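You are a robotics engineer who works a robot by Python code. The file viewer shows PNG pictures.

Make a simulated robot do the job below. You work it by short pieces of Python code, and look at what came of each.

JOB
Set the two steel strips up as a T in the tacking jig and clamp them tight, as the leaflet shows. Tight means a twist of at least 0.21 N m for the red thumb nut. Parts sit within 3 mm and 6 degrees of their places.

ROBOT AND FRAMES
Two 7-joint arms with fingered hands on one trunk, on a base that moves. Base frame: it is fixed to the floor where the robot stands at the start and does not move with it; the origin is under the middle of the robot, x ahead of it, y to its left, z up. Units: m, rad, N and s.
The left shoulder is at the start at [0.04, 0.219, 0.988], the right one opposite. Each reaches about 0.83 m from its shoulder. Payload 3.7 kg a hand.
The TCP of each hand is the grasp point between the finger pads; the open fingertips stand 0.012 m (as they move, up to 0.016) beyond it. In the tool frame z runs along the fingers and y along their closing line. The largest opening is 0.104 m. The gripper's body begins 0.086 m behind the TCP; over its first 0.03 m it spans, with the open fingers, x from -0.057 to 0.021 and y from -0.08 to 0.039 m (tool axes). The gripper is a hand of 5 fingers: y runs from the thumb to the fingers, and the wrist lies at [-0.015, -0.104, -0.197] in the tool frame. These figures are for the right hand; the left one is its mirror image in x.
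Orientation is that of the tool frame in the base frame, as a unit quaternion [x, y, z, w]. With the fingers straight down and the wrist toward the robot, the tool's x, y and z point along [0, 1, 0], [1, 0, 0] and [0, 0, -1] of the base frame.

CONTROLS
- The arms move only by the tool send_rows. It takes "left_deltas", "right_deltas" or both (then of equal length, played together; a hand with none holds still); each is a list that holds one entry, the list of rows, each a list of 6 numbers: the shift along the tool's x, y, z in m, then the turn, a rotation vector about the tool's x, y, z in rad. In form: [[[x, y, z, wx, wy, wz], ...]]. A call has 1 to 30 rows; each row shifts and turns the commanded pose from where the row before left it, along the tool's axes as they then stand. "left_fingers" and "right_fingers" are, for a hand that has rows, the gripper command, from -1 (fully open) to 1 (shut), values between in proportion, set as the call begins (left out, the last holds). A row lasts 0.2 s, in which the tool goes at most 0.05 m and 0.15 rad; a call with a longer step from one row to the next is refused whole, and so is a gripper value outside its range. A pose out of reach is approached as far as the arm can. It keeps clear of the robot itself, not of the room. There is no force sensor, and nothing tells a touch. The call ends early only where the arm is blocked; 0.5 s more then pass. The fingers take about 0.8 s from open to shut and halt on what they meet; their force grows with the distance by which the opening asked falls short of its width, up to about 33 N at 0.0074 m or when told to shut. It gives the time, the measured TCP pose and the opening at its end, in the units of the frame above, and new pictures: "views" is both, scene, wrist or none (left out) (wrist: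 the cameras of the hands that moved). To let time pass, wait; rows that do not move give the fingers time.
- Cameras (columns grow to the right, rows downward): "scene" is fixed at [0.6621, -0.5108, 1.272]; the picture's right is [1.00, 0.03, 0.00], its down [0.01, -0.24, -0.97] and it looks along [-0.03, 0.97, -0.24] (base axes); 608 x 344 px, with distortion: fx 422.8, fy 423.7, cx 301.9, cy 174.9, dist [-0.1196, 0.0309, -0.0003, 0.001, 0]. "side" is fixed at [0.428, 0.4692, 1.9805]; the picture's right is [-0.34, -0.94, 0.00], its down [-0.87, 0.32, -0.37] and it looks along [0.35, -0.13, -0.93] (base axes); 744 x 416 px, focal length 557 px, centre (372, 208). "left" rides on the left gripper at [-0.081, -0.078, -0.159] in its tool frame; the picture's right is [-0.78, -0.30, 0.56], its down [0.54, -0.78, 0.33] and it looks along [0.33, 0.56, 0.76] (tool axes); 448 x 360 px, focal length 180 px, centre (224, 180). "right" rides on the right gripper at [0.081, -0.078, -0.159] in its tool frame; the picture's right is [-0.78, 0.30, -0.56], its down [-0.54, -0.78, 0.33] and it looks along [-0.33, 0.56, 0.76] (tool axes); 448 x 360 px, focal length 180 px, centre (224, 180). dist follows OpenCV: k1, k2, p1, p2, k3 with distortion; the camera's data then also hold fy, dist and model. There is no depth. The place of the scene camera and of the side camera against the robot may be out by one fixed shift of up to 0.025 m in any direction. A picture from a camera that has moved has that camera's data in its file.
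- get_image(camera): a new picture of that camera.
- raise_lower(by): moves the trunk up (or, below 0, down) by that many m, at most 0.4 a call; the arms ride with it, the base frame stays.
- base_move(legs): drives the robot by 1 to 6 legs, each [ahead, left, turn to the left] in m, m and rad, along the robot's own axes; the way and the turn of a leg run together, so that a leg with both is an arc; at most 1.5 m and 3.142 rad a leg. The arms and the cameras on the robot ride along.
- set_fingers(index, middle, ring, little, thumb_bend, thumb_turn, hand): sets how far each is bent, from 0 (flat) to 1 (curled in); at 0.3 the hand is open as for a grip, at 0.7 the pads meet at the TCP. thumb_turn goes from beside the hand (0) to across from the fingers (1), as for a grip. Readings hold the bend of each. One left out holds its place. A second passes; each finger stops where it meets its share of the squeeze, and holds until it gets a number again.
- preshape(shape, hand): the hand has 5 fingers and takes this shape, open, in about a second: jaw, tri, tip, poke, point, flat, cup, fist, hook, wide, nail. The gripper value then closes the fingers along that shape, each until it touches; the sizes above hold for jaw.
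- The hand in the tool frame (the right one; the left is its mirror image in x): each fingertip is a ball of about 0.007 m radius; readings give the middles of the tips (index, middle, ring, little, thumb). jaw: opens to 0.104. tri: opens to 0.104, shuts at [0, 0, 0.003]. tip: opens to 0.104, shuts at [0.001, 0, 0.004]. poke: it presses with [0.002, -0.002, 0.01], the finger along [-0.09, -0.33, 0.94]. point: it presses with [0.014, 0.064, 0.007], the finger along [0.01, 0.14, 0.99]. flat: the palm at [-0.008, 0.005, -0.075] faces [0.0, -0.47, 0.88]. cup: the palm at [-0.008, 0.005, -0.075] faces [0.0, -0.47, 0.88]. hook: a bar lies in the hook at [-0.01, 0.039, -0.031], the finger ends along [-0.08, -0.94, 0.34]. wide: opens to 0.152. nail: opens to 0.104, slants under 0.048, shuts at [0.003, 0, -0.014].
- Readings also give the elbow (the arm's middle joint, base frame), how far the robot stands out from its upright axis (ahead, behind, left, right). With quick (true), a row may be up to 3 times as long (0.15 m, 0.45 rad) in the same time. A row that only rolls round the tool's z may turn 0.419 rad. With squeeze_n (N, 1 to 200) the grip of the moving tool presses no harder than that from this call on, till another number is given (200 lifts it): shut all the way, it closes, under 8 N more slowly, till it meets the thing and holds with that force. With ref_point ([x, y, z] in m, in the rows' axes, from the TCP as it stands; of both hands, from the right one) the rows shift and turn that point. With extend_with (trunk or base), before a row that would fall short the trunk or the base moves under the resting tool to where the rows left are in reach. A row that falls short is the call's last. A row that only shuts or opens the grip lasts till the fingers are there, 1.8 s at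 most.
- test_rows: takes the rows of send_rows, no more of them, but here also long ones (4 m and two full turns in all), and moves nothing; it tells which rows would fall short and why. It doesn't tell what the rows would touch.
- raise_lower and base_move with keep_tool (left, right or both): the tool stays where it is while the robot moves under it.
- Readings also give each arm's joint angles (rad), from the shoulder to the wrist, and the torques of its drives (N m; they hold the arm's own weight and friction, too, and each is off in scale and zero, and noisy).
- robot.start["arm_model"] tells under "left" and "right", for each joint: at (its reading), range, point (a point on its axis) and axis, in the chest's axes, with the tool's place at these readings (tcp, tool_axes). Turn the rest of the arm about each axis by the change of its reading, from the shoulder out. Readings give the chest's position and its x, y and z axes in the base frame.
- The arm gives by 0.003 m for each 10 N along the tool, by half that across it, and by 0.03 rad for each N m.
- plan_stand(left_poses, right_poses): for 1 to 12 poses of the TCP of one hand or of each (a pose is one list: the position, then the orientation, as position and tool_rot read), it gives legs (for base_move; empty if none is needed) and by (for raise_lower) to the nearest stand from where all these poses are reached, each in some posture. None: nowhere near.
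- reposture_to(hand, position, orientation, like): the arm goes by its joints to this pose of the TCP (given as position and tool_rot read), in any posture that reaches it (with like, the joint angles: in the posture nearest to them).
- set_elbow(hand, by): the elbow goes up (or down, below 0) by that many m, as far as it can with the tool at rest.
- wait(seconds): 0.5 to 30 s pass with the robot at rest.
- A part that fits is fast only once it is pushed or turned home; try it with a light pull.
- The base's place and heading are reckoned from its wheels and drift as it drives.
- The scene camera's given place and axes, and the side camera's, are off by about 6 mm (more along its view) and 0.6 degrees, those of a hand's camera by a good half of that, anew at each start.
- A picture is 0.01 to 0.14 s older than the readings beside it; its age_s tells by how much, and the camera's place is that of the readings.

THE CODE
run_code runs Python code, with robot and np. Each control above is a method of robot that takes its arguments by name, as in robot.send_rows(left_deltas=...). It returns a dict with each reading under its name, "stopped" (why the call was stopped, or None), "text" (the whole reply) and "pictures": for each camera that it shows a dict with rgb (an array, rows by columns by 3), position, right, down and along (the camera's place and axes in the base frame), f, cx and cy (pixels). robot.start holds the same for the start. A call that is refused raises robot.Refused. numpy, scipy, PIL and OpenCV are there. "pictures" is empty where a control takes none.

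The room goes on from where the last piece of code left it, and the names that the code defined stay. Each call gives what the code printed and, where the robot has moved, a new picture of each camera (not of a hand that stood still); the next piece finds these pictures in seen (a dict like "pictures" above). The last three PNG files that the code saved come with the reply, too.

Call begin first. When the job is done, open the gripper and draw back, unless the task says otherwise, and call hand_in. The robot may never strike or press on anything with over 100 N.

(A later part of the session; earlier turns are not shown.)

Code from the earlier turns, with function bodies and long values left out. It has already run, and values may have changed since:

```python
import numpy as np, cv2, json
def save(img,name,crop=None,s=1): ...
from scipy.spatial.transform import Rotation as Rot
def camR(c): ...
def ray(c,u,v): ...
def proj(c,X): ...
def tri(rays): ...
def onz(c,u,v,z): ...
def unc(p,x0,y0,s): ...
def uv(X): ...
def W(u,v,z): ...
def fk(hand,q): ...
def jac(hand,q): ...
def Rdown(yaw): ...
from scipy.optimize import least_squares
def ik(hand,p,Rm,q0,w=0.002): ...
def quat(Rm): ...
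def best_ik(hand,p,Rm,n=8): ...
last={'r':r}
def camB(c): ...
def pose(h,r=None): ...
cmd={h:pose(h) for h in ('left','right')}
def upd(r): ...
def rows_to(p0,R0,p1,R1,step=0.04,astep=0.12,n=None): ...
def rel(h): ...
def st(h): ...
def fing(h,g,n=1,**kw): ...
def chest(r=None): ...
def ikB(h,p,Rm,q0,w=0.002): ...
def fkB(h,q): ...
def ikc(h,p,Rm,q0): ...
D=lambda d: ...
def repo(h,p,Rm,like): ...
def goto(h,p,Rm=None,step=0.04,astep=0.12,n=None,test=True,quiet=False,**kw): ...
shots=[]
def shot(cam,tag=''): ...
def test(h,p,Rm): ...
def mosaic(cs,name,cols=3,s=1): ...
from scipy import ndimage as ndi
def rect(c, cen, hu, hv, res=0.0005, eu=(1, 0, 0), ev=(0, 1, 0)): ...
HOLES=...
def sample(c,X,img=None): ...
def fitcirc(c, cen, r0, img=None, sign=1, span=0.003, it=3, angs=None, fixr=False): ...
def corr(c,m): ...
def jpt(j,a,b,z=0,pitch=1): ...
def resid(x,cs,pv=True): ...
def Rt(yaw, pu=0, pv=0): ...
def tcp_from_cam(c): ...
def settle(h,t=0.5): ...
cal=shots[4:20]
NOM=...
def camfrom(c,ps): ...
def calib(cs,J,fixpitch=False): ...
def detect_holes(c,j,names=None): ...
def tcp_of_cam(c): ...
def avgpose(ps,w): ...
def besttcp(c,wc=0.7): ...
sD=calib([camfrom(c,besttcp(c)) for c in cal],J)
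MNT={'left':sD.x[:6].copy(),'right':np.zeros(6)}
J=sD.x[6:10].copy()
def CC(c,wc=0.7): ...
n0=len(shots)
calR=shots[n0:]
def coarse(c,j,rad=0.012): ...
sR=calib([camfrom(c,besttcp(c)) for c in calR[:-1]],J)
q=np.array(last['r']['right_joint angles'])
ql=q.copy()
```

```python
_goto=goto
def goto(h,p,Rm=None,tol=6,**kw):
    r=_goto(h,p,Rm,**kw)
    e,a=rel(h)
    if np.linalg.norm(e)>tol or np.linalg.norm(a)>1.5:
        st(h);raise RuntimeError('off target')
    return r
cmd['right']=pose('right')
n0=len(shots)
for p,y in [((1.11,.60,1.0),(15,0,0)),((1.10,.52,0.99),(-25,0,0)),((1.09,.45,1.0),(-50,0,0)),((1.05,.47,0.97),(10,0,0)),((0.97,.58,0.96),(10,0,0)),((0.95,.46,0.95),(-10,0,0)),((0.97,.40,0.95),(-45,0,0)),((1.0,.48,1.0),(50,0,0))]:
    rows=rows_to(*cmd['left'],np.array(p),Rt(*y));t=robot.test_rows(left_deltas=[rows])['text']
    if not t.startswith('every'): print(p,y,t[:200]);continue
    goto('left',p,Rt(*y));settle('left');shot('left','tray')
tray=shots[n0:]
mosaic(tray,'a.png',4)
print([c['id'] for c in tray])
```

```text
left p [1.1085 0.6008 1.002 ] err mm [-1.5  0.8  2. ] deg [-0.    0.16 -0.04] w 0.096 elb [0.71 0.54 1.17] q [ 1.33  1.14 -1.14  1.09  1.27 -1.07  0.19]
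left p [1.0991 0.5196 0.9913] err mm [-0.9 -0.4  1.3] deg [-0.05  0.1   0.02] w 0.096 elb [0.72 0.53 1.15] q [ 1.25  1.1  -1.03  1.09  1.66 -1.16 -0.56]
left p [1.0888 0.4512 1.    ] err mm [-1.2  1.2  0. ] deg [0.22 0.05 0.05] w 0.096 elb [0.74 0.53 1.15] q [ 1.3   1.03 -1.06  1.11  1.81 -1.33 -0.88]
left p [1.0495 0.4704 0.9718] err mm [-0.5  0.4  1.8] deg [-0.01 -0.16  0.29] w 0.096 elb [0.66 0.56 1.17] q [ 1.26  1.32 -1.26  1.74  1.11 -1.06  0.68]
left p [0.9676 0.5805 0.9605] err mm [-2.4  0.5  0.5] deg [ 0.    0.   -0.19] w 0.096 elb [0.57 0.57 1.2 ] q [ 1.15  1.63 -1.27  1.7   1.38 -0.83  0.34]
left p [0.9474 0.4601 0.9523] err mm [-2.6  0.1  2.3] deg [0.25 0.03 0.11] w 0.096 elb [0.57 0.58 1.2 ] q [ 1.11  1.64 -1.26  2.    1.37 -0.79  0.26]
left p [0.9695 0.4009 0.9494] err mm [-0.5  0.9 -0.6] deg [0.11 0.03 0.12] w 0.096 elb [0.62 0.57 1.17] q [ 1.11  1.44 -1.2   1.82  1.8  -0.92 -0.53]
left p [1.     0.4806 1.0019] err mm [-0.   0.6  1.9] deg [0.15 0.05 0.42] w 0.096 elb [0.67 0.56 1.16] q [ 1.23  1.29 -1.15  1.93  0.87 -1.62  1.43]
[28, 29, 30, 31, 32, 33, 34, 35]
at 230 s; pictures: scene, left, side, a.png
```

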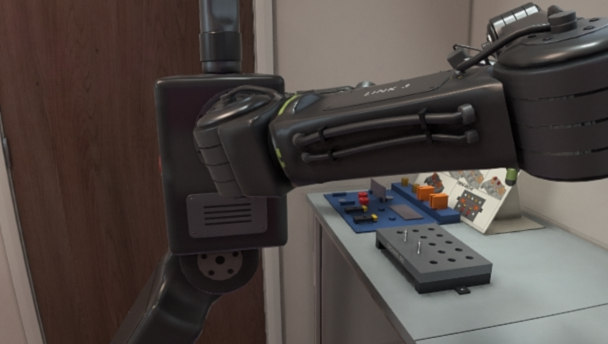

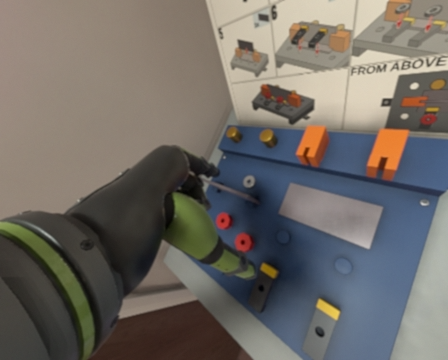

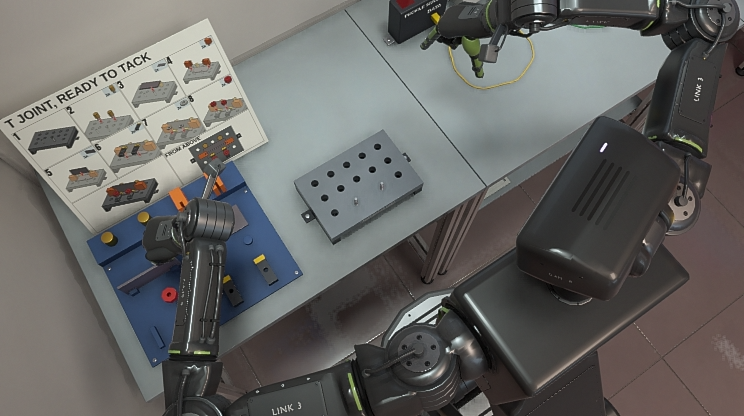

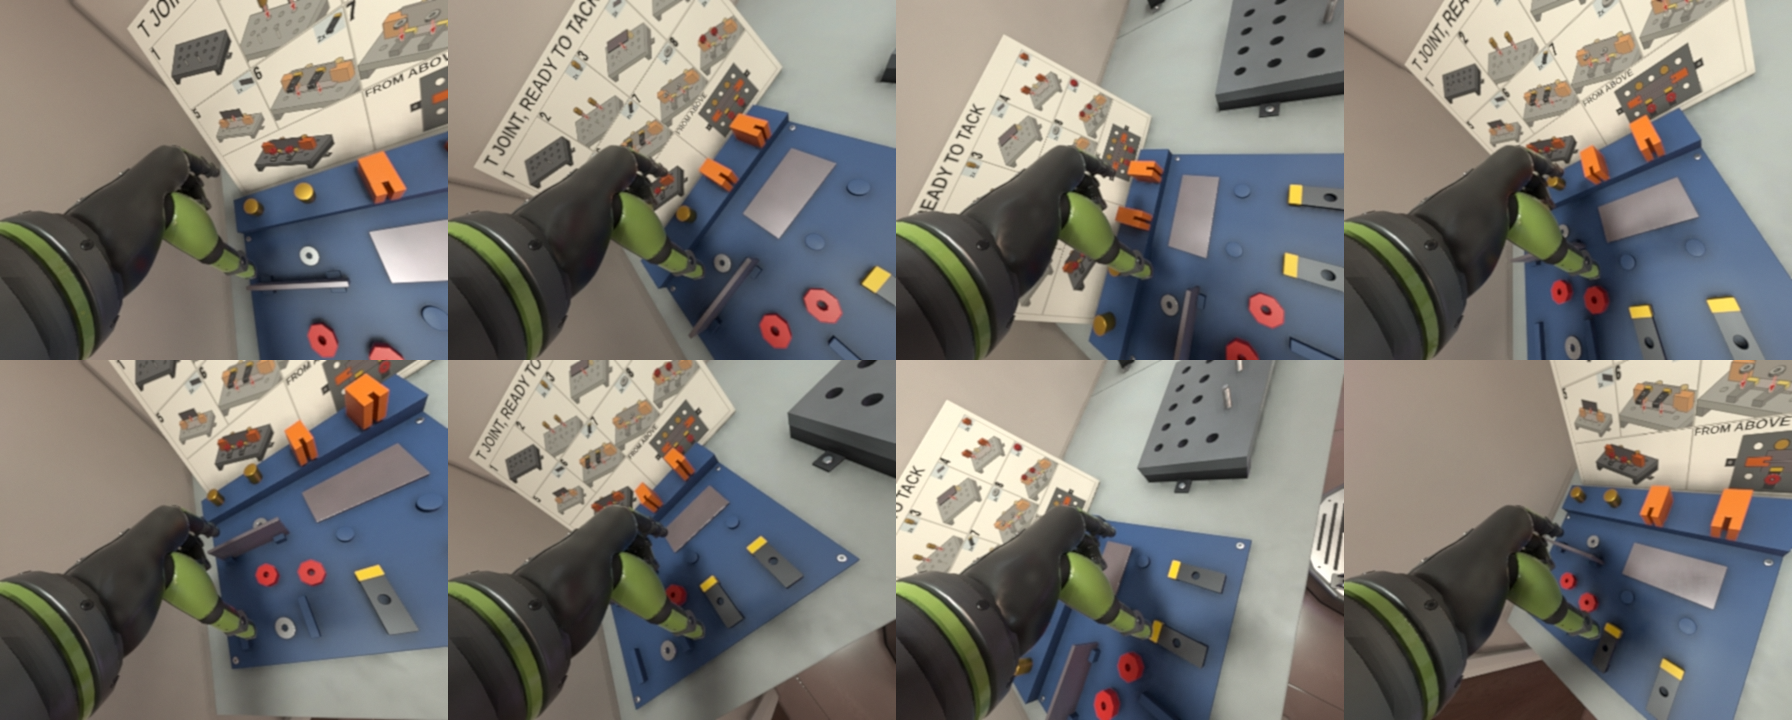

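```python
def grid(im,cen,hu,hv,res,step=0.02,lab=True):
    im=im.copy();nu=int(round(hu/res));nv=int(round(hv/res))
    for u in np.arange(np.ceil((cen[0]-hu)/step),np.floor((cen[0]+hu)/step)+1)*step:
        y=int(round(nu-(u-cen[0])/res));cv2.line(im,(0,y),(8,y),(255,255,0),1)
        if lab: cv2.putText(im,'%.3f'%u,(9,y+4),0,0.35,(255,255,0),1)
        for v in np.arange(np.ceil((cen[1]-hv)/step),np.floor((cen[1]+hv)/step)+1)*step:
            x=int(round(nv-(v-cen[1])/res));cv2.drawMarker(im,(x,y),(0,255,0),cv2.MARKER_CROSS,5,1)
    for v in np.arange(np.ceil((cen[1]-hv)/step),np.floor((cen[1]+hv)/step)+1)*step:
        x=int(round(nv-(v-cen[1])/res))
        if lab: cv2.putText(im,'%.2f'%v,(x-12,10),0,0.35,(255,255,0),1)
    return im
# mask of the own hand in the left picture (open tip shape)
HM=np.zeros((360,448),np.uint8);cv2.fillPoly(HM,[np.array([(0,215),(60,205),(120,165),(160,140),(185,143),(225,165),(215,215),(262,262),(258,285),(225,280),(165,245),(125,305),(115,360),(0,360)])],1)
def comp(cs,cen,hu,hv,res,**kw):
    st_=[]
    for c in cs:
        im,X=rect(c,cen,hu,hv,res,**kw);im=im.astype(float)
        p=proj(c,X.reshape(-1,3)).reshape(X.shape[:2]+(2,))
        H,Wd=c['rgb'].shape[:2]
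        ok=(p[...,0]>1)&(p[...,0]<Wd-2)&(p[...,1]>1)&(p[...,1]<H-2)&(((X-c['position'])@c['along'])>0)
        if c['cam'] in('left','right'):
            m=HM if c['cam']=='left' else HM[:,::-1]
            ok&=m[np.clip(p[...,1].astype(int),0,359),np.clip(p[...,0].astype(int),0,447)]==0
        im[~ok]=np.nan;st_.append(im)
    import warnings
    with warnings.catch_warnings():
        warnings.simplefilter('ignore');return np.nan_to_num(np.nanmedian(st_,0)).astype(np.uint8)
TC=[CC(c) for c in shots[0:6]+tray]
cen=(1.02,.49,.870)
save(grid(comp(TC,cen,0.165,0.18,0.0004),cen,0.165,0.18,0.0004),'a.png')
cen=(1.13,.49,.918)
save(grid(comp(TC,cen,0.05,0.16,0.0003),cen,0.05,0.16,0.0003),'b.png')
```

```text
at 230 s; pictures: a.png, b.png
```

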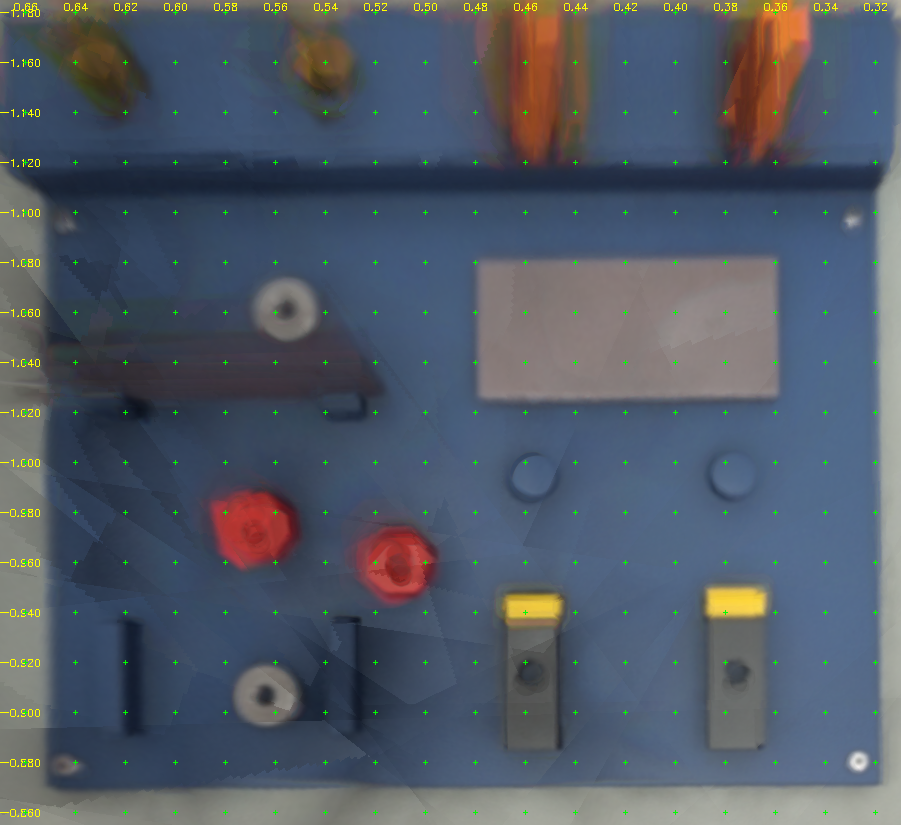

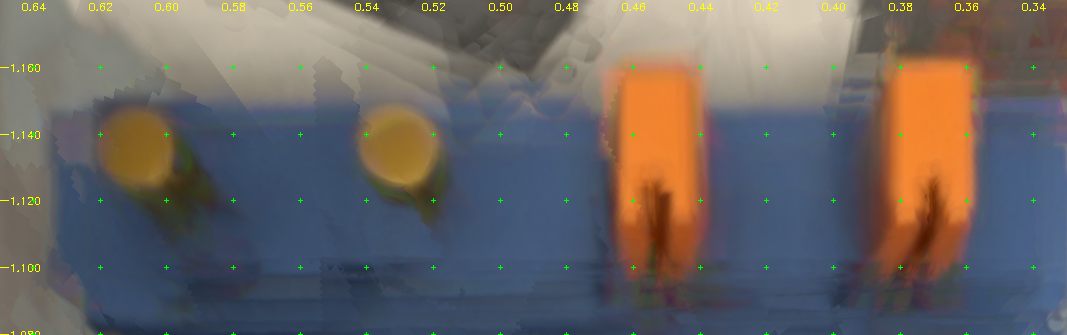

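```python
from scipy.spatial import ConvexHull
def cyl(cx,cy,z0,z1,r,n=32,ph=0):
    a=ph+np.arange(n)*2*np.pi/n
    return np.array([[cx+r*np.cos(t),cy+r*np.sin(t),z] for z in (z0,z1) for t in a])
def box(cx,cy,z0,z1,lu,lv,yaw=0):
    Rz=Rot.from_rotvec([0,0,yaw]).as_matrix()
    return np.array([Rz@np.array([a*lu/2,b*lv/2,0])+[cx,cy,z] for z in (z0,z1) for a,b in((1,1),(1,-1),(-1,-1),(-1,1))])
def featRB(rgb): f=rgb.astype(np.float32);return f[...,0]-f[...,2]
def featRG(rgb): f=rgb.astype(np.float32);return f[...,0]-f[...,1]
def featR(rgb): return rgb[...,0].astype(np.float32)
def handmask(c):
    if 'mask' in c: return c['mask']
    if c['cam']=='left': return HM
    if c['cam']=='right': return HM[:,::-1]
    return np.zeros(c['rgb'].shape[:2],np.uint8)
def fitmodel(cs,fn,x0,feat=featRB,thr=4,span=(3,2.5,2),prior=None,show=None,ds=1.0,pr=True,zoom=5,fs=0.3):
    x=np.array(x0,float);F=[feat(c['rgb']) for c in cs]
    for sp in span:
        obs=[]
        bodies=fn(x)
        for ci,c in enumerate(cs):
            if np.any((bodies[0]-c['position'])@c['along']<0.03): continue
            pp=[proj(c,b) for b in bodies];hl=[ConvexHull(p) for p in pp];m=handmask(c);H,Wd=m.shape
            for bi,(p,h) in enumerate(zip(pp,hl)):
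                vs=h.vertices
                for a,b in zip(vs,np.roll(vs,-1)):
                    L_=np.linalg.norm(p[b]-p[a]);n=max(1,int(L_/ds));tt=(np.arange(n)+.5)/n
                    if L_>6: tt=tt[(tt*L_>1.2)&((1-tt)*L_>1.2)]
                    e=(p[b]-p[a])/(L_+1e-9);nr=np.array([e[1],-e[0]])
                    q=p[a]+tt[:,None]*(p[b]-p[a])
                    ok=(q[:,0]>5)&(q[:,0]<Wd-6)&(q[:,1]>5)&(q[:,1]<H-6)
                    for bj,h2 in enumerate(hl):
                        if bj!=bi: ok&=(q@h2.equations[:,:2].T+h2.equations[:,2]).max(1)>1.5
                    q=q[ok];tt=tt[ok]
                    if not len(q): continue
                    ok=m[q[:,1].astype(int),q[:,0].astype(int)]==0;q=q[ok];tt=tt[ok]
                    if not len(q): continue
                    t=np.linspace(-sp-1,sp+1,int((2*sp+2)*5)+1)
                    S_=q[:,None]+t[None,:,None]*nr
                    v=ndi.map_coordinates(F[ci],[S_[...,1],S_[...,0]],order=1,mode='nearest')
                    g=-ndi.gaussian_filter1d(v,3,axis=1,order=1,mode='nearest')*5
                    gm=g.max(1);am=g.argmax(1);g2=np.clip(g-0.6*gm[:,None],0,None);o=(g2*t).sum(1)/(g2.sum(1)+1e-9)
                    ok=(gm>thr)&(np.abs(t[am])<sp)
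                    for k in np.where(ok)[0]: obs.append((ci,bi,a,b,tt[k],*(q[k]+o[k]*nr),*nr,np.sqrt(min(1,L_/n))))
        O=np.array(obs)
        groups=[(ci,bi,O[(O[:,0]==ci)&(O[:,1]==bi)]) for ci in range(len(cs)) for bi in range(len(bodies))]
        groups=[g for g in groups if len(g[2])]
        def f(x):
            bs=fn(x);out=[]
            for ci,bi,o in groups:
                p=proj(cs[ci],bs[bi]);q=p[o[:,2].astype(int)]*(1-o[:,4:5])+p[o[:,3].astype(int)]*o[:,4:5]
                out.append(((q-o[:,5:7])*o[:,7:9]).sum(1)*o[:,9])
            if prior is not None: out.append((x-np.array(x0))/np.array(prior)*0.5)
            return np.concatenate(out)
        s_=least_squares(f,x,loss='soft_l1',f_scale=fs,x_scale=1e-3);x=s_.x
    if pr: print(np.round(x,4),'n',len(O),'med px',round(float(np.median(np.abs(s_.fun))),2))
    if show: overlay(cs,fn(x),show,zoom=zoom,pts=[O[O[:,0]==i][:,5:7] for i in range(len(cs))])
    return x
def overlay(cs,bodies,name,zoom=5,half=None,pts=None,cols=None,cen=None,ret=False,alpha=0.55):
    ims=[];allp=np.vstack(bodies)
    for i,c in enumerate(cs):
        p=proj(c,allp);m=(p.max(0)+p.min(0))/2 if cen is None else proj(c,cen)[0];hf=half or 150//zoom
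        H,Wd=c['rgb'].shape[:2]
        if not(0<m[0]<Wd and 0<m[1]<H): continue
        x0,y0=int(m[0])-hf,int(m[1])-hf
        M=np.array([[zoom,0,-x0*zoom],[0,zoom,-y0*zoom]],float)
        im=cv2.warpAffine(c['rgb'],M,(2*hf*zoom,2*hf*zoom),flags=cv2.INTER_CUBIC);im0=im.copy()
        for b in bodies:
            q=(proj(c,b)-[x0,y0])*zoom
            if len(b)>2: q=q[ConvexHull(q,qhull_options='QJ').vertices]
            cv2.polylines(im,[(q*16).astype(np.int32)],True,(0,255,0),1,cv2.LINE_AA,4)
        if pts is not None:
            for q in (pts[i]-[x0,y0])*zoom: cv2.circle(im,(int(round(q[0])),int(round(q[1]))),1,(255,0,255),-1)
        im=cv2.addWeighted(im,alpha,im0,1-alpha,0)
        cv2.putText(im,str(c.get('id','')),(3,14),0,0.5,(255,255,255),1);ims.append(im)
    if ret: return ims
    mosaic(ims,name,cols or min(len(ims),5))
fpin=lambda x:[cyl(x[0],x[1],x[2],x[3],x[4])]
pin1=fitmodel(TC,fpin,[1.136,.609,.89,.913,.011])
pin2=fitmodel(TC,fpin,[1.137,.531,.89,.913,.011],show='a.png')
ffork=lambda x:[box(*x)]
forkA=fitmodel(TC,ffork,[1.137,.453,.89,.922,.048,.022,0])
forkB=fitmodel(TC,ffork,[1.137,.371,.89,.922,.048,.022,0],show='b.png',zoom=4)
```

```text
[1.1391 0.6127 0.8882 0.9128 0.0109] n 344 med px 0.32
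[1.1403 0.5333 0.8871 0.9116 0.0109] n 321 med px 0.27
[ 1.1303  0.4523  0.8925  0.9276  0.0444  0.0235 -0.0022] n 1095 med px 0.29
[1.1316 0.3725 0.8916 0.9272 0.045  0.0239 0.0055] n 1121 med px 0.31
at 230 s; pictures: a.png, b.png
```

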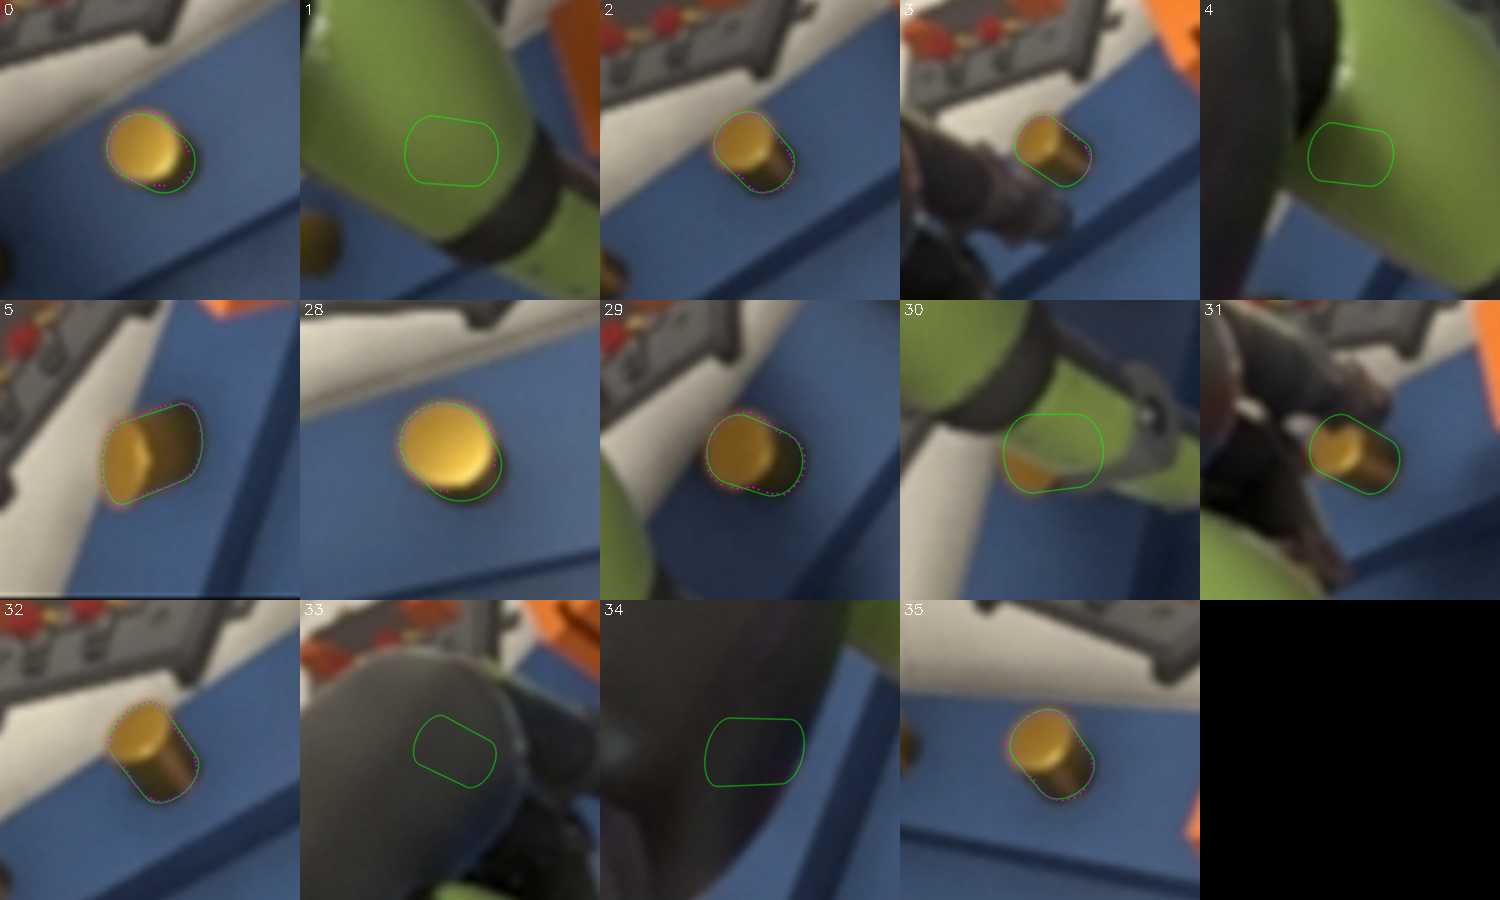

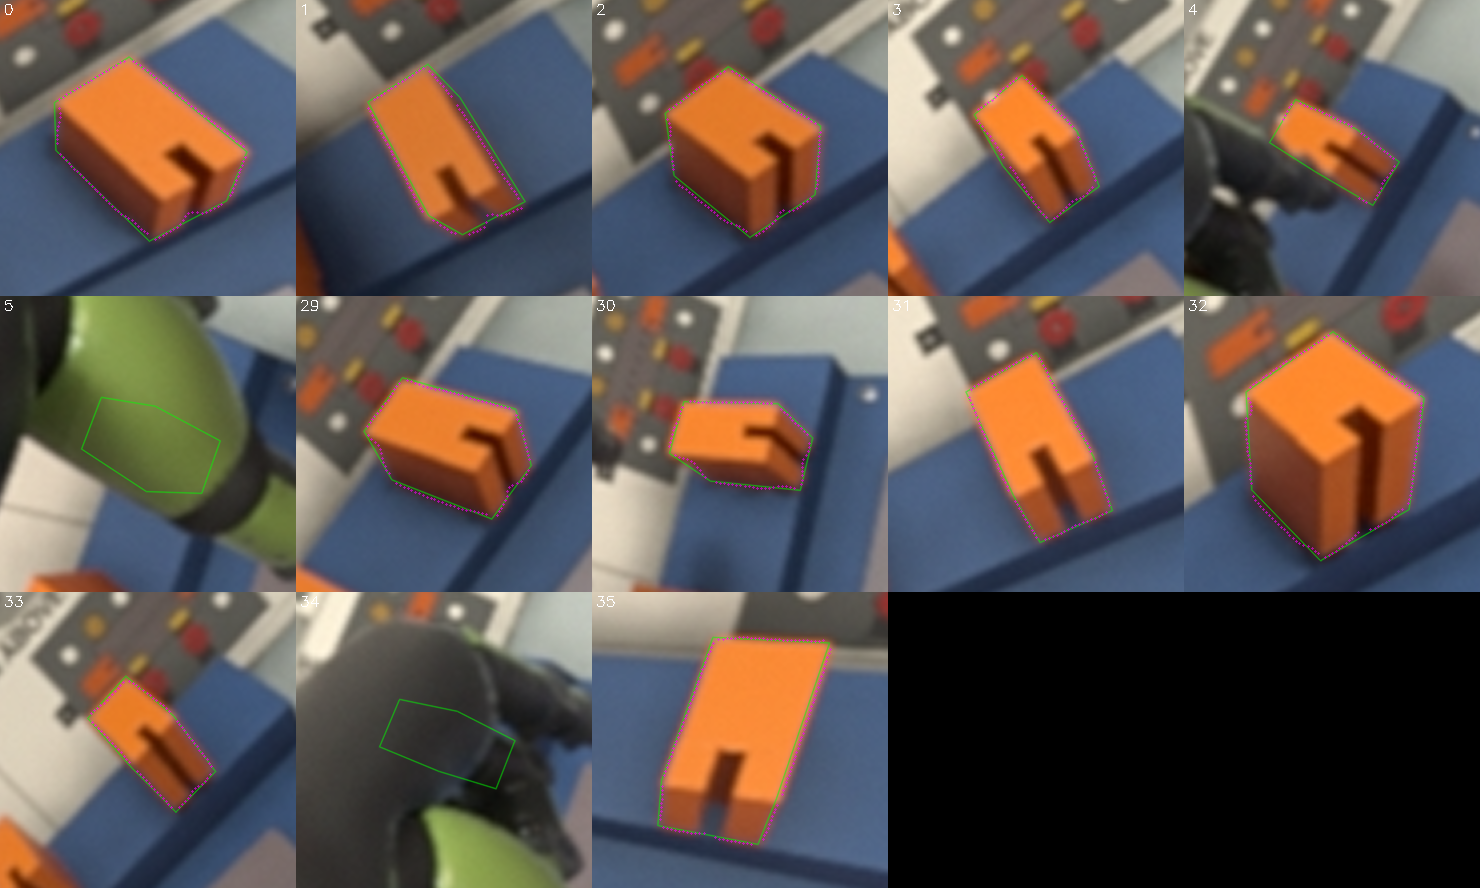

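```python
flat=fitmodel(TC,ffork,[1.053,.419,.866,.871,.056,.12,0],prior=[1,1,.003,1,1,1,1])
upr=fitmodel(TC,ffork,[1.028,.575,.867,.91,.005,.12,0],thr=2,span=(5,4,3,2),prior=[1,1,.003,1,1,1,1],show='a.png',zoom=2)
fnut=lambda x:[cyl(x[0],x[1],x[2],x[3],x[4],8,x[5])]
def bestnut(cs,x0):
    return [fitmodel(cs,fnut,list(x0)+[ph],thr=6,span=(4,3,2,2)) for ph in (0,0.39)]
nut1=bestnut(TC,[.972,.565,.867,.885,.016]);nut2=bestnut(TC,[.958,.510,.867,.885,.016])
overlay(TC,fnut(nut2[0]),'b.png')
wash1=fitmodel(TC,fpin,[.907,.563,.867,.870,.013],feat=featR,prior=[1,1,.001,1,1])
wash2=fitmodel(TC,fpin,[1.061,.556,.867,.870,.013],feat=featR,prior=[1,1,.001,1,1])
clampA=fitmodel(TC,ffork,[.914,.457,.868,.879,.058,.022,0],thr=2)
clampB=fitmodel(TC,ffork,[.915,.376,.868,.879,.058,.022,0],thr=2,show='c.png',zoom=3)
```

```text
[1.0531 0.419  0.8687 0.8705 0.0566 0.1206 0.0108] n 2936 med px 0.22
[1.0291 0.5762 0.8681 0.9155 0.0064 0.1166 0.0074] n 1413 med px 0.3
[ 0.9733  0.5631  0.8775  0.8885  0.0148 -0.1848] n 533 med px 0.39
[0.9733 0.5629 0.8797 0.8884 0.015  0.5314] n 527 med px 0.32
[ 0.9587  0.5085  0.8759  0.8885  0.015  -0.0786] n 672 med px 0.5
[0.9588 0.5086 0.8765 0.888  0.015  0.4403] n 661 med px 0.4
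[0.9065 0.5646 0.8678 0.8698 0.012 ] n 191 med px 0.21
[1.0608 0.555  0.8713 0.8724 0.012 ] n 340 med px 0.24
[0.9157 0.4567 0.8752 0.8784 0.0624 0.0229 0.0028] n 1380 med px 0.28
[0.9165 0.3763 0.8749 0.8794 0.0628 0.0226 0.0059] n 1156 med px 0.25
at 230 s; pictures: a.png, b.png, c.png
```

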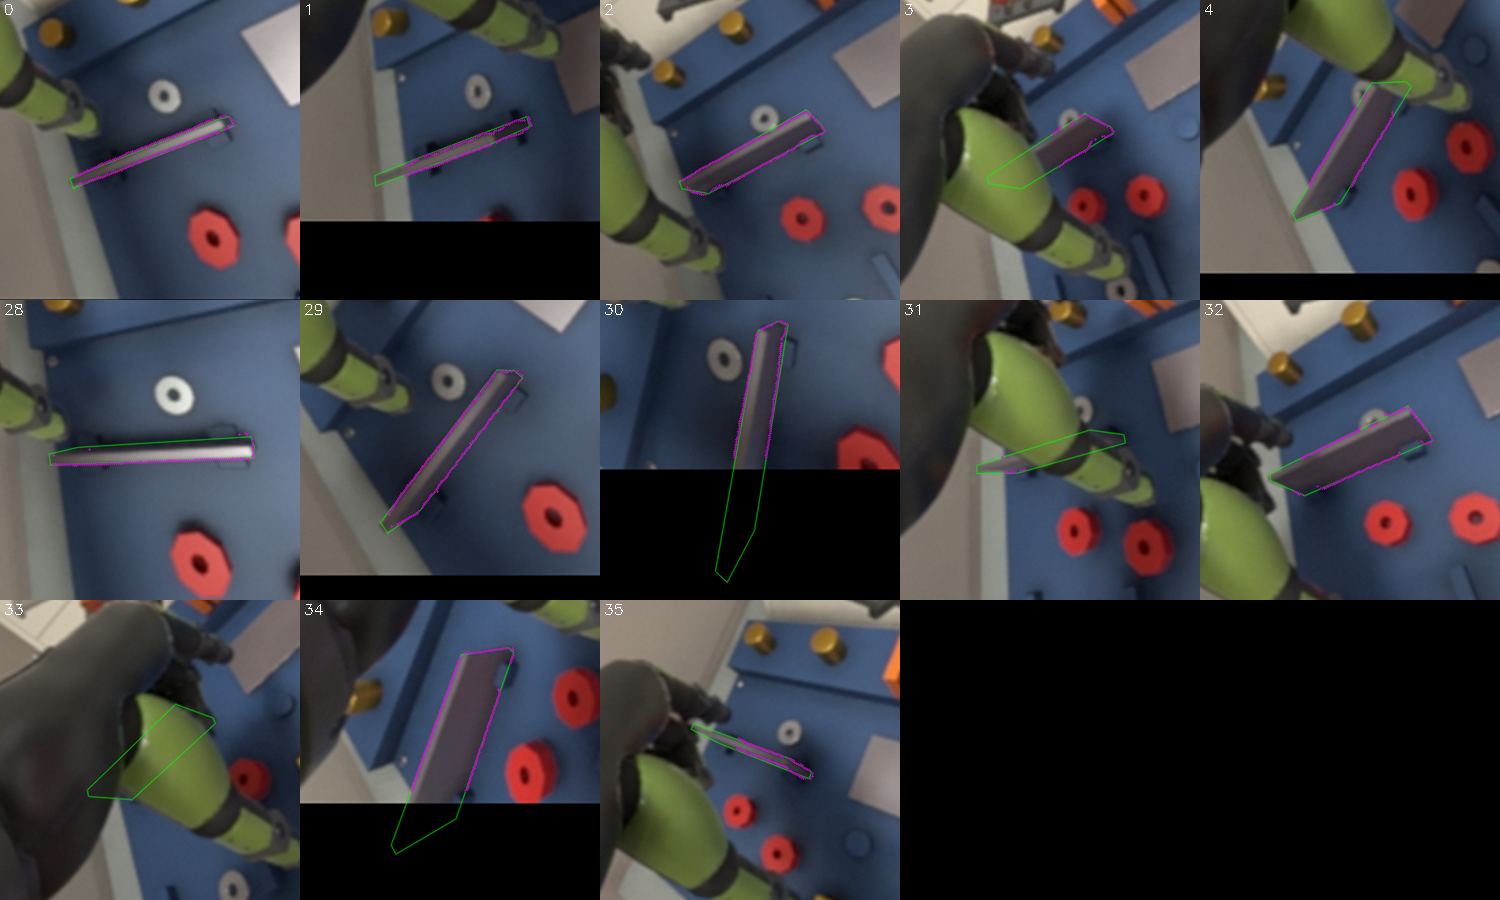

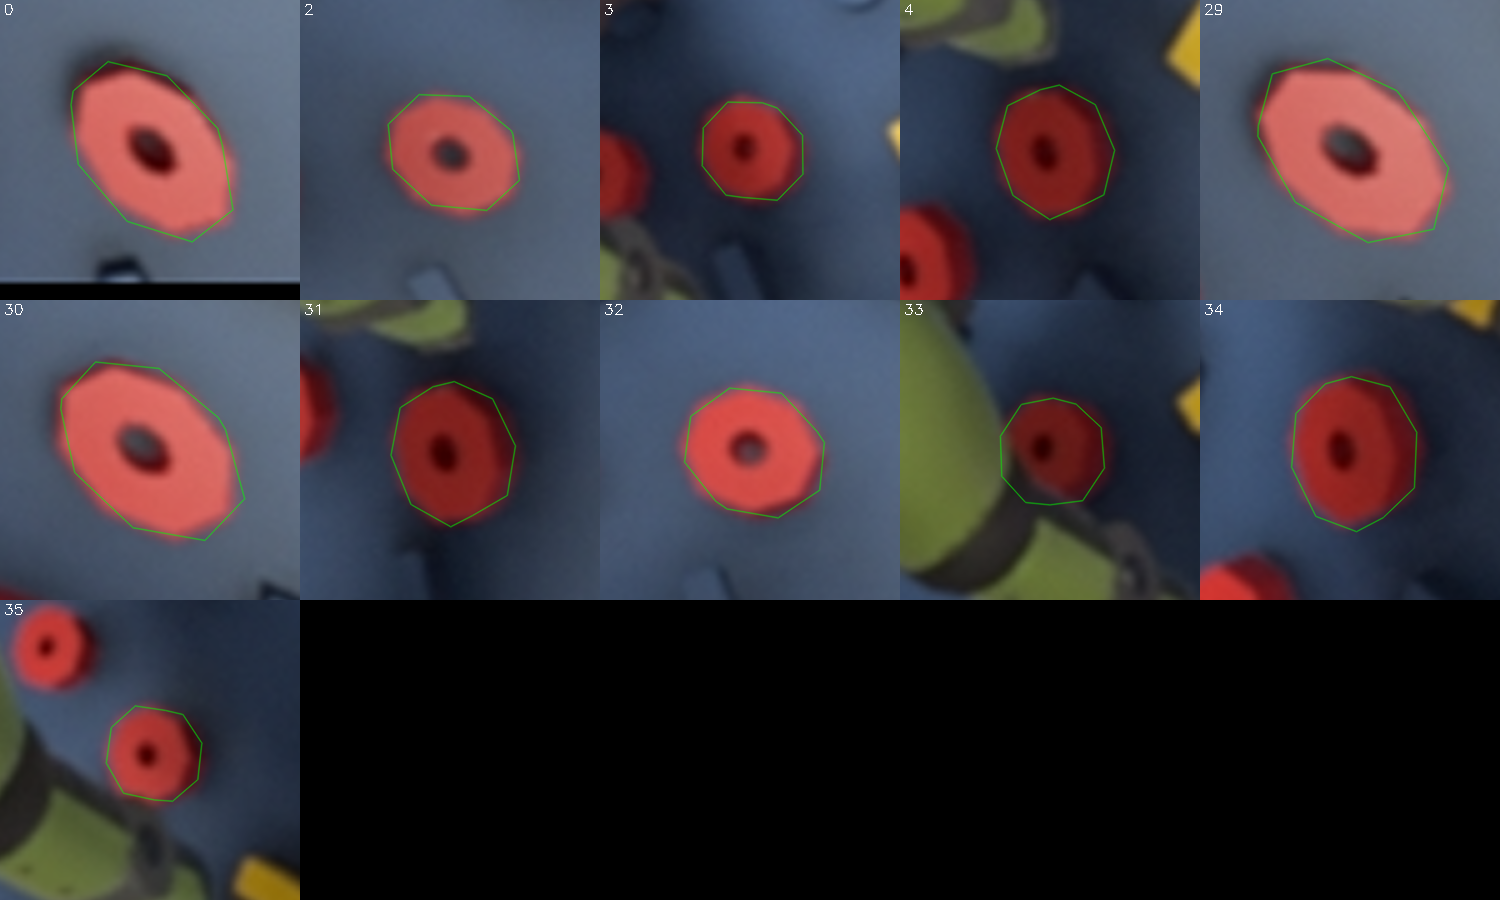

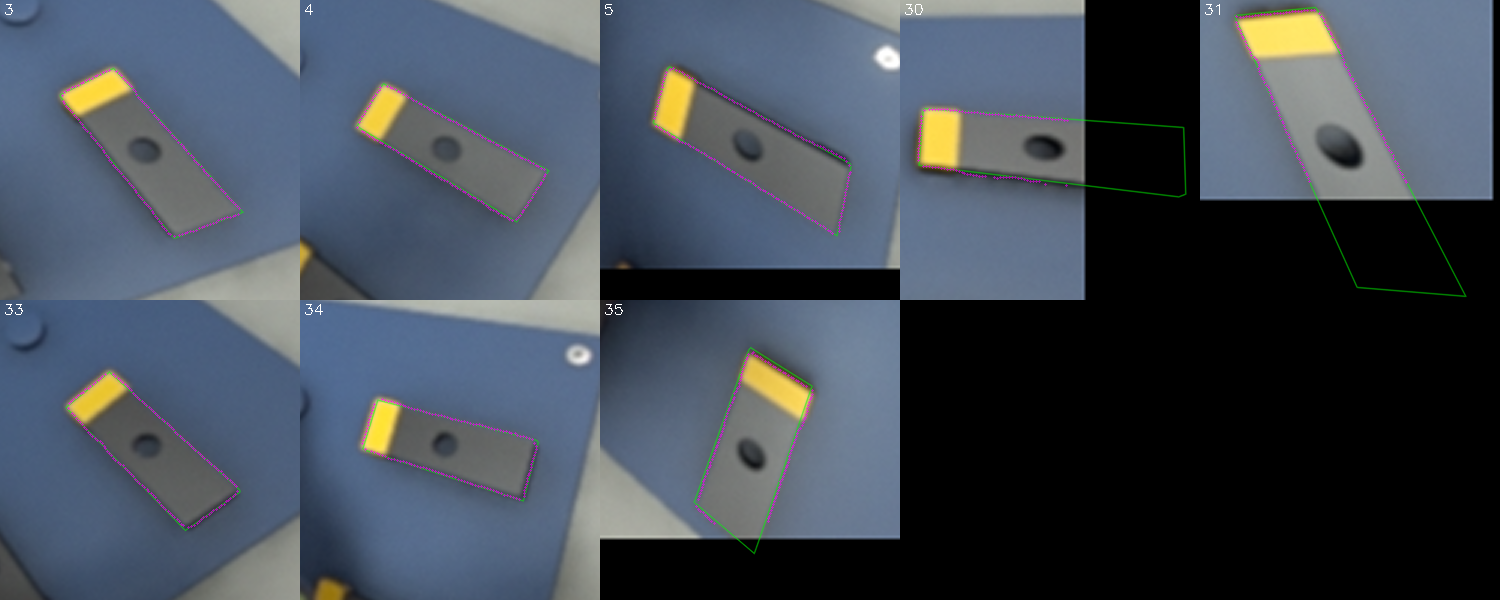

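```python
eu=np.array([np.cos(np.radians(61)),0,np.sin(np.radians(61))])
LC=[TC[i] for i in (0,1,2,3,9)]+[CC(calR[3])]
def score(u0,ang):
    eu=np.array([np.cos(np.radians(ang)),0,np.sin(np.radians(ang))]);cen=np.array([u0,0.32,0.92])
    ims=[rect(c,cen,0.03,0.05,0.001,eu=eu)[0].astype(float).mean(2) for c in LC[:5]]
    ims=[(i-i.mean())/i.std() for i in ims];return np.mean(np.var(ims,0))
best=min((score(u0,a),u0,a) for u0 in np.arange(1.195,1.23,0.001) for a in (58,60,62,64));print(best)
_,u0,ang=best;eu=np.array([np.cos(np.radians(ang)),0,np.sin(np.radians(ang))]);LP=np.array([u0,0.32,0.92])
ims=[rect(c,LP,0.05,0.075,0.0002,eu=eu)[0] for c in (TC[0],TC[9],TC[1],TC[10])]
mosaic(ims,'a.png',2)
im=comp([TC[i] for i in (0,1,2,3,6,7,9,13)],LP+eu*0.09+[0,0.105,0],0.15,0.21,0.0003,eu=eu);save(im,'b.png')
```

```text
(np.float64(0.004046340732944), np.float64(1.2099999999999984), 60)
at 230 s; pictures: a.png, b.png
```

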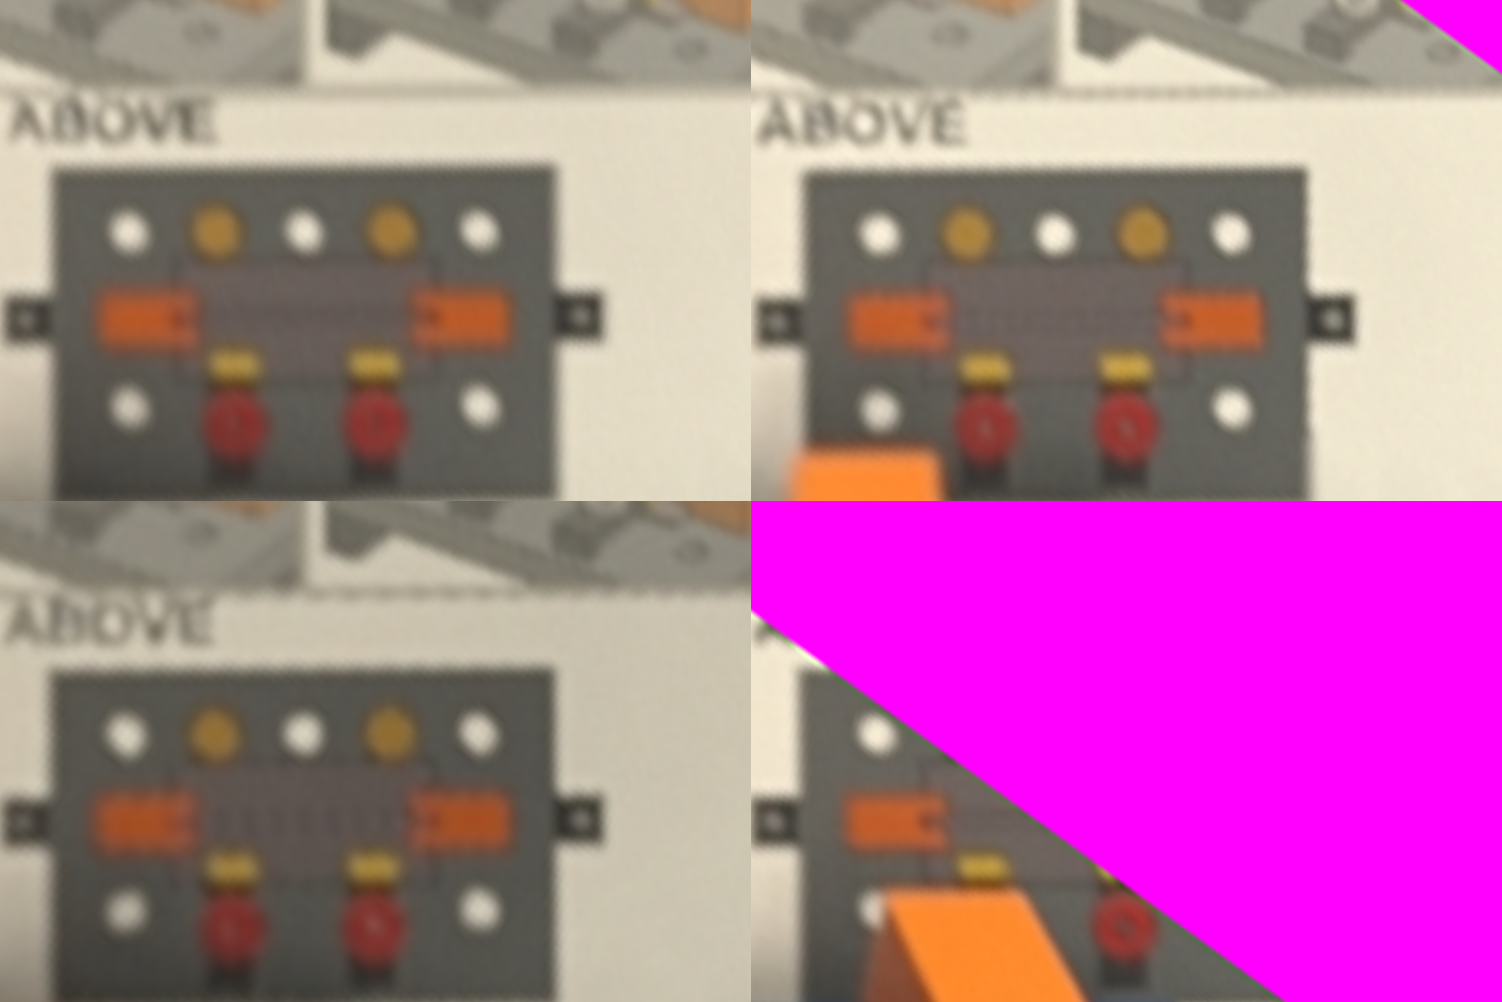

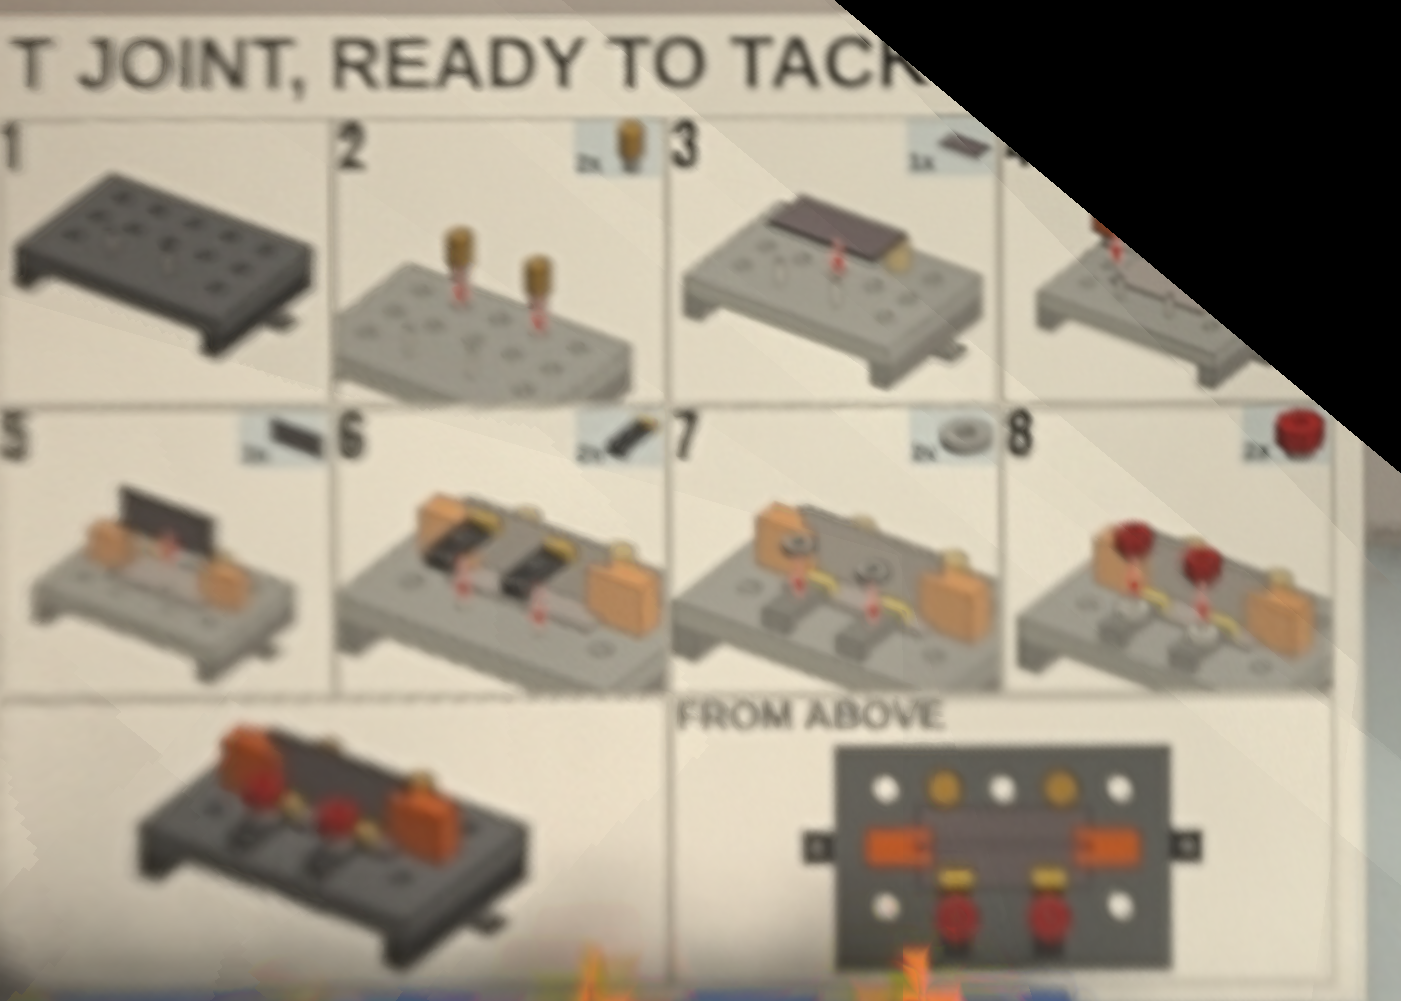

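```python
def simcam(h,p,Rm):
    c={'cam':h,'f':180.2,'cx':224.,'cy':180.};return corr(camfrom(c,(np.array(p),Rm)),MNT[h])
q=np.array(last['r']['right_joint angles'])
T=np.array([jpt(J,.04,-.04,.02),jpt(J,.04,.04,.02),jpt(J,0,-.08,.03),jpt(J,0,.08,.03),jpt(J,-.049,-.032,.02),jpt(J,-.049,.032,.04)])
for y in [(35,20,0),(30,30,0),(20,35,0),(10,40,0),(35,30,10),(20,40,10),(30,40,20)]:
    Rm=Rt(*y);cam=np.array([0.97,-0.10,1.03]);p=cam-Rm@NOM['right'][0]
    qq,e=ikc('right',p,Rm,q)
    print(y,np.round(p,3),np.round(qq,2),round(e,4),np.round(fkB('right',qq)[2][[3,5]],2).tolist());print('   ',np.round(proj(simcam('right',p,Rm),T)).tolist())
```

```text
(35, 20, 0) [ 1.08  -0.066  0.873] [ 1.3   0.8  -1.68  1.58 -1.67  0.39 -2.89] 0.0001 [[0.8, -0.39, 1.12], [1.0, -0.2, 1.03]]
    [[92.0, 88.0], [59.0, 43.0], [43.0, 108.0], [-16.0, 1.0], [-92.0, 80.0], [-132.0, -12.0]]
(30, 30, 0) [ 1.078 -0.047  0.877] [ 1.2   0.81 -1.6   1.59 -1.64  0.29 -2.84] 0.0001 [[0.79, -0.4, 1.1], [0.99, -0.2, 1.01]]
    [[93.0, 127.0], [58.0, 93.0], [50.0, 155.0], [-11.0, 70.0], [-71.0, 152.0], [-109.0, 80.0]]
(20, 35, 0) [ 1.071 -0.049  0.871] [ 1.22  0.83 -1.69  1.64 -2.02  0.22 -2.26] 0.0 [[0.79, -0.4, 1.11], [0.98, -0.2, 1.0]]
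    [[79.0, 144.0], [36.0, 116.0], [43.0, 180.0], [-42.0, 105.0], [-81.0, 201.0], [-142.0, 134.0]]
(10, 40, 0) [ 1.061 -0.049  0.866] [ 0.95  0.84 -1.35  1.7  -2.18  0.38 -2.09] 0.0 [[0.76, -0.4, 1.06], [0.96, -0.2, 1.0]]
    [[73.0, 162.0], [23.0, 141.0], [46.0, 204.0], [-58.0, 146.0], [-70.0, 246.0], [-148.0, 193.0]]
(35, 30, 10) [ 1.051 -0.035  0.866] [ 0.99  0.76 -1.29  1.58 -1.57  0.57 -3.  ] 0.0098 [[0.78, -0.39, 1.06], [1.0, -0.19, 1.01]]
    [[132.0, 118.0], [104.0, 87.0], [98.0, 144.0], [50.0, 70.0], [12.0, 142.0], [-16.0, 83.0]]
(20, 40, 10) [ 1.041 -0.03   0.863] [ 0.98  0.81 -1.37  1.62 -1.61  0.42 -2.69] 0.0001 [[0.77, -0.4, 1.06], [0.98, -0.2, 0.99]]
    [[117.0, 142.0], [79.0, 121.0], [92.0, 177.0], [22.0, 120.0], [9.0, 200.0], [-37.0, 152.0]]
(30, 40, 20) [ 1.018 -0.011  0.863] [ 0.68  0.64 -0.86  1.55 -1.57  0.83 -3.  ] 0.0025 [[0.75, -0.36, 0.99], [0.99, -0.19, 0.99]]
    [[158.0, 133.0], [129.0, 112.0], [135.0, 163.0], [85.0, 109.0], [71.0, 177.0], [42.0, 134.0]]
at 230 s; pictures: none, as the robot has not moved
```

```python
def spheres(h,p,Rm):
    sx=1 if h=='right' else -1
    pts=[([0,0,-.005],.03),([-.017,0.0,-.06],.055),([-.015,-.04,-.11],.05),([-.015,-.104,-.197],.065),([.081,-.078,-.159],.03),([.04,-.078,-.16],.02)]
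    return [(np.array(p)+Rm@(np.array(a)*[sx,1,1]),r) for a,r in pts]
def handgap(pl,Rl,pr,Rr): return min(np.linalg.norm(a-b)-ra-rb for a,ra in spheres('left',pl,Rl) for b,rb in spheres('right',pr,Rr))
OBS=(np.array([1.045,-0.055,0.945]),Rt(40,16,0))
print(ikc('right',*OBS,q),simcam('right',*OBS)['position'],np.round(proj(simcam('right',*OBS),T)).tolist())
print('gap',handgap(jpt(J,.04,-.04,.05),D(-35),*OBS),handgap(jpt(J,.04,-.04,.02),D(-35),*OBS))
fing('right',0.5)
goto('right',(1.03,-0.07,1.02),Rt(36,10,0))
goto('right',*OBS)
upd(robot.preshape(shape='tri',hand='left'))
goto('left',(1.10,.533,0.99),D(0),left_fingers=0.15)
goto('left',(1.139,.5333,0.945),D(0));settle('left');st('left')
c=shot('left');print(np.round(c['tips']*1000,1))
d=CC(c);d['mask']=np.zeros((360,448),np.uint8)
overlay([d],fpin(pin2),'a.png',zoom=6,half=60)
```

```text
(array([ 1.4688,  0.8682, -1.6849,  1.8117, -1.7611,  0.5539, -2.7545]), np.float64(6.061514655675947e-05)) [ 0.9314 -0.0907  1.1015] [[143.0, 138.0], [120.0, 98.0], [121.0, 163.0], [75.0, 70.0], [48.0, 142.0], [27.0, 82.0]]
gap 0.06766202275504477 0.06705319453637196
right p [ 1.0262 -0.0686  1.0236] err mm [-3.8  1.4  3.6] deg [-0.08  0.35  0.44] w 0.022 elb [ 0.78 -0.42  1.2 ] q [ 1.61  0.91 -1.57  1.94 -1.75  0.86 -2.62]
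right p [ 1.0433 -0.0538  0.9493] err mm [-1.7  1.2  4.3] deg [0.08 0.09 0.54] w 0.022 elb [ 0.79 -0.41  1.16] q [ 1.45  0.88 -1.63  1.82 -1.74  0.59 -2.78]
left p [1.0995 0.5321 0.9907] err mm [-0.5 -0.9  0.7] deg [ 0.16 -0.02  0.27] w 0.0422 elb [0.7  0.54 1.16] q [ 1.29  1.19 -1.16  1.29  1.37 -1.04  0.08]
left p [1.138  0.5313 0.9467] err mm [-1.  -2.   1.7] deg [ 0.16 -0.02  0.36] w 0.0422 elb [0.74 0.52 1.14] q [ 1.25  1.04 -1.16  1.07  1.36 -0.96 -0.  ]
left p [1.138  0.5312 0.9469] err mm [-1.  -2.1  1.9] deg [ 0.16 -0.02  0.36] w 0.0422 elb [0.74 0.52 1.14] q [ 1.25  1.04 -1.16  1.07  1.36 -0.96 -0.  ]
[[ -8.3  28.2   3.2]
 [  9.   29.2   4.2]
 [ 25.1  -7.2 -55.2]
 [ 35.8  -8.2 -61.2]
 [  0.7 -30.    4. ]]
at 244 s; pictures: scene, right, left, side, a.png
```

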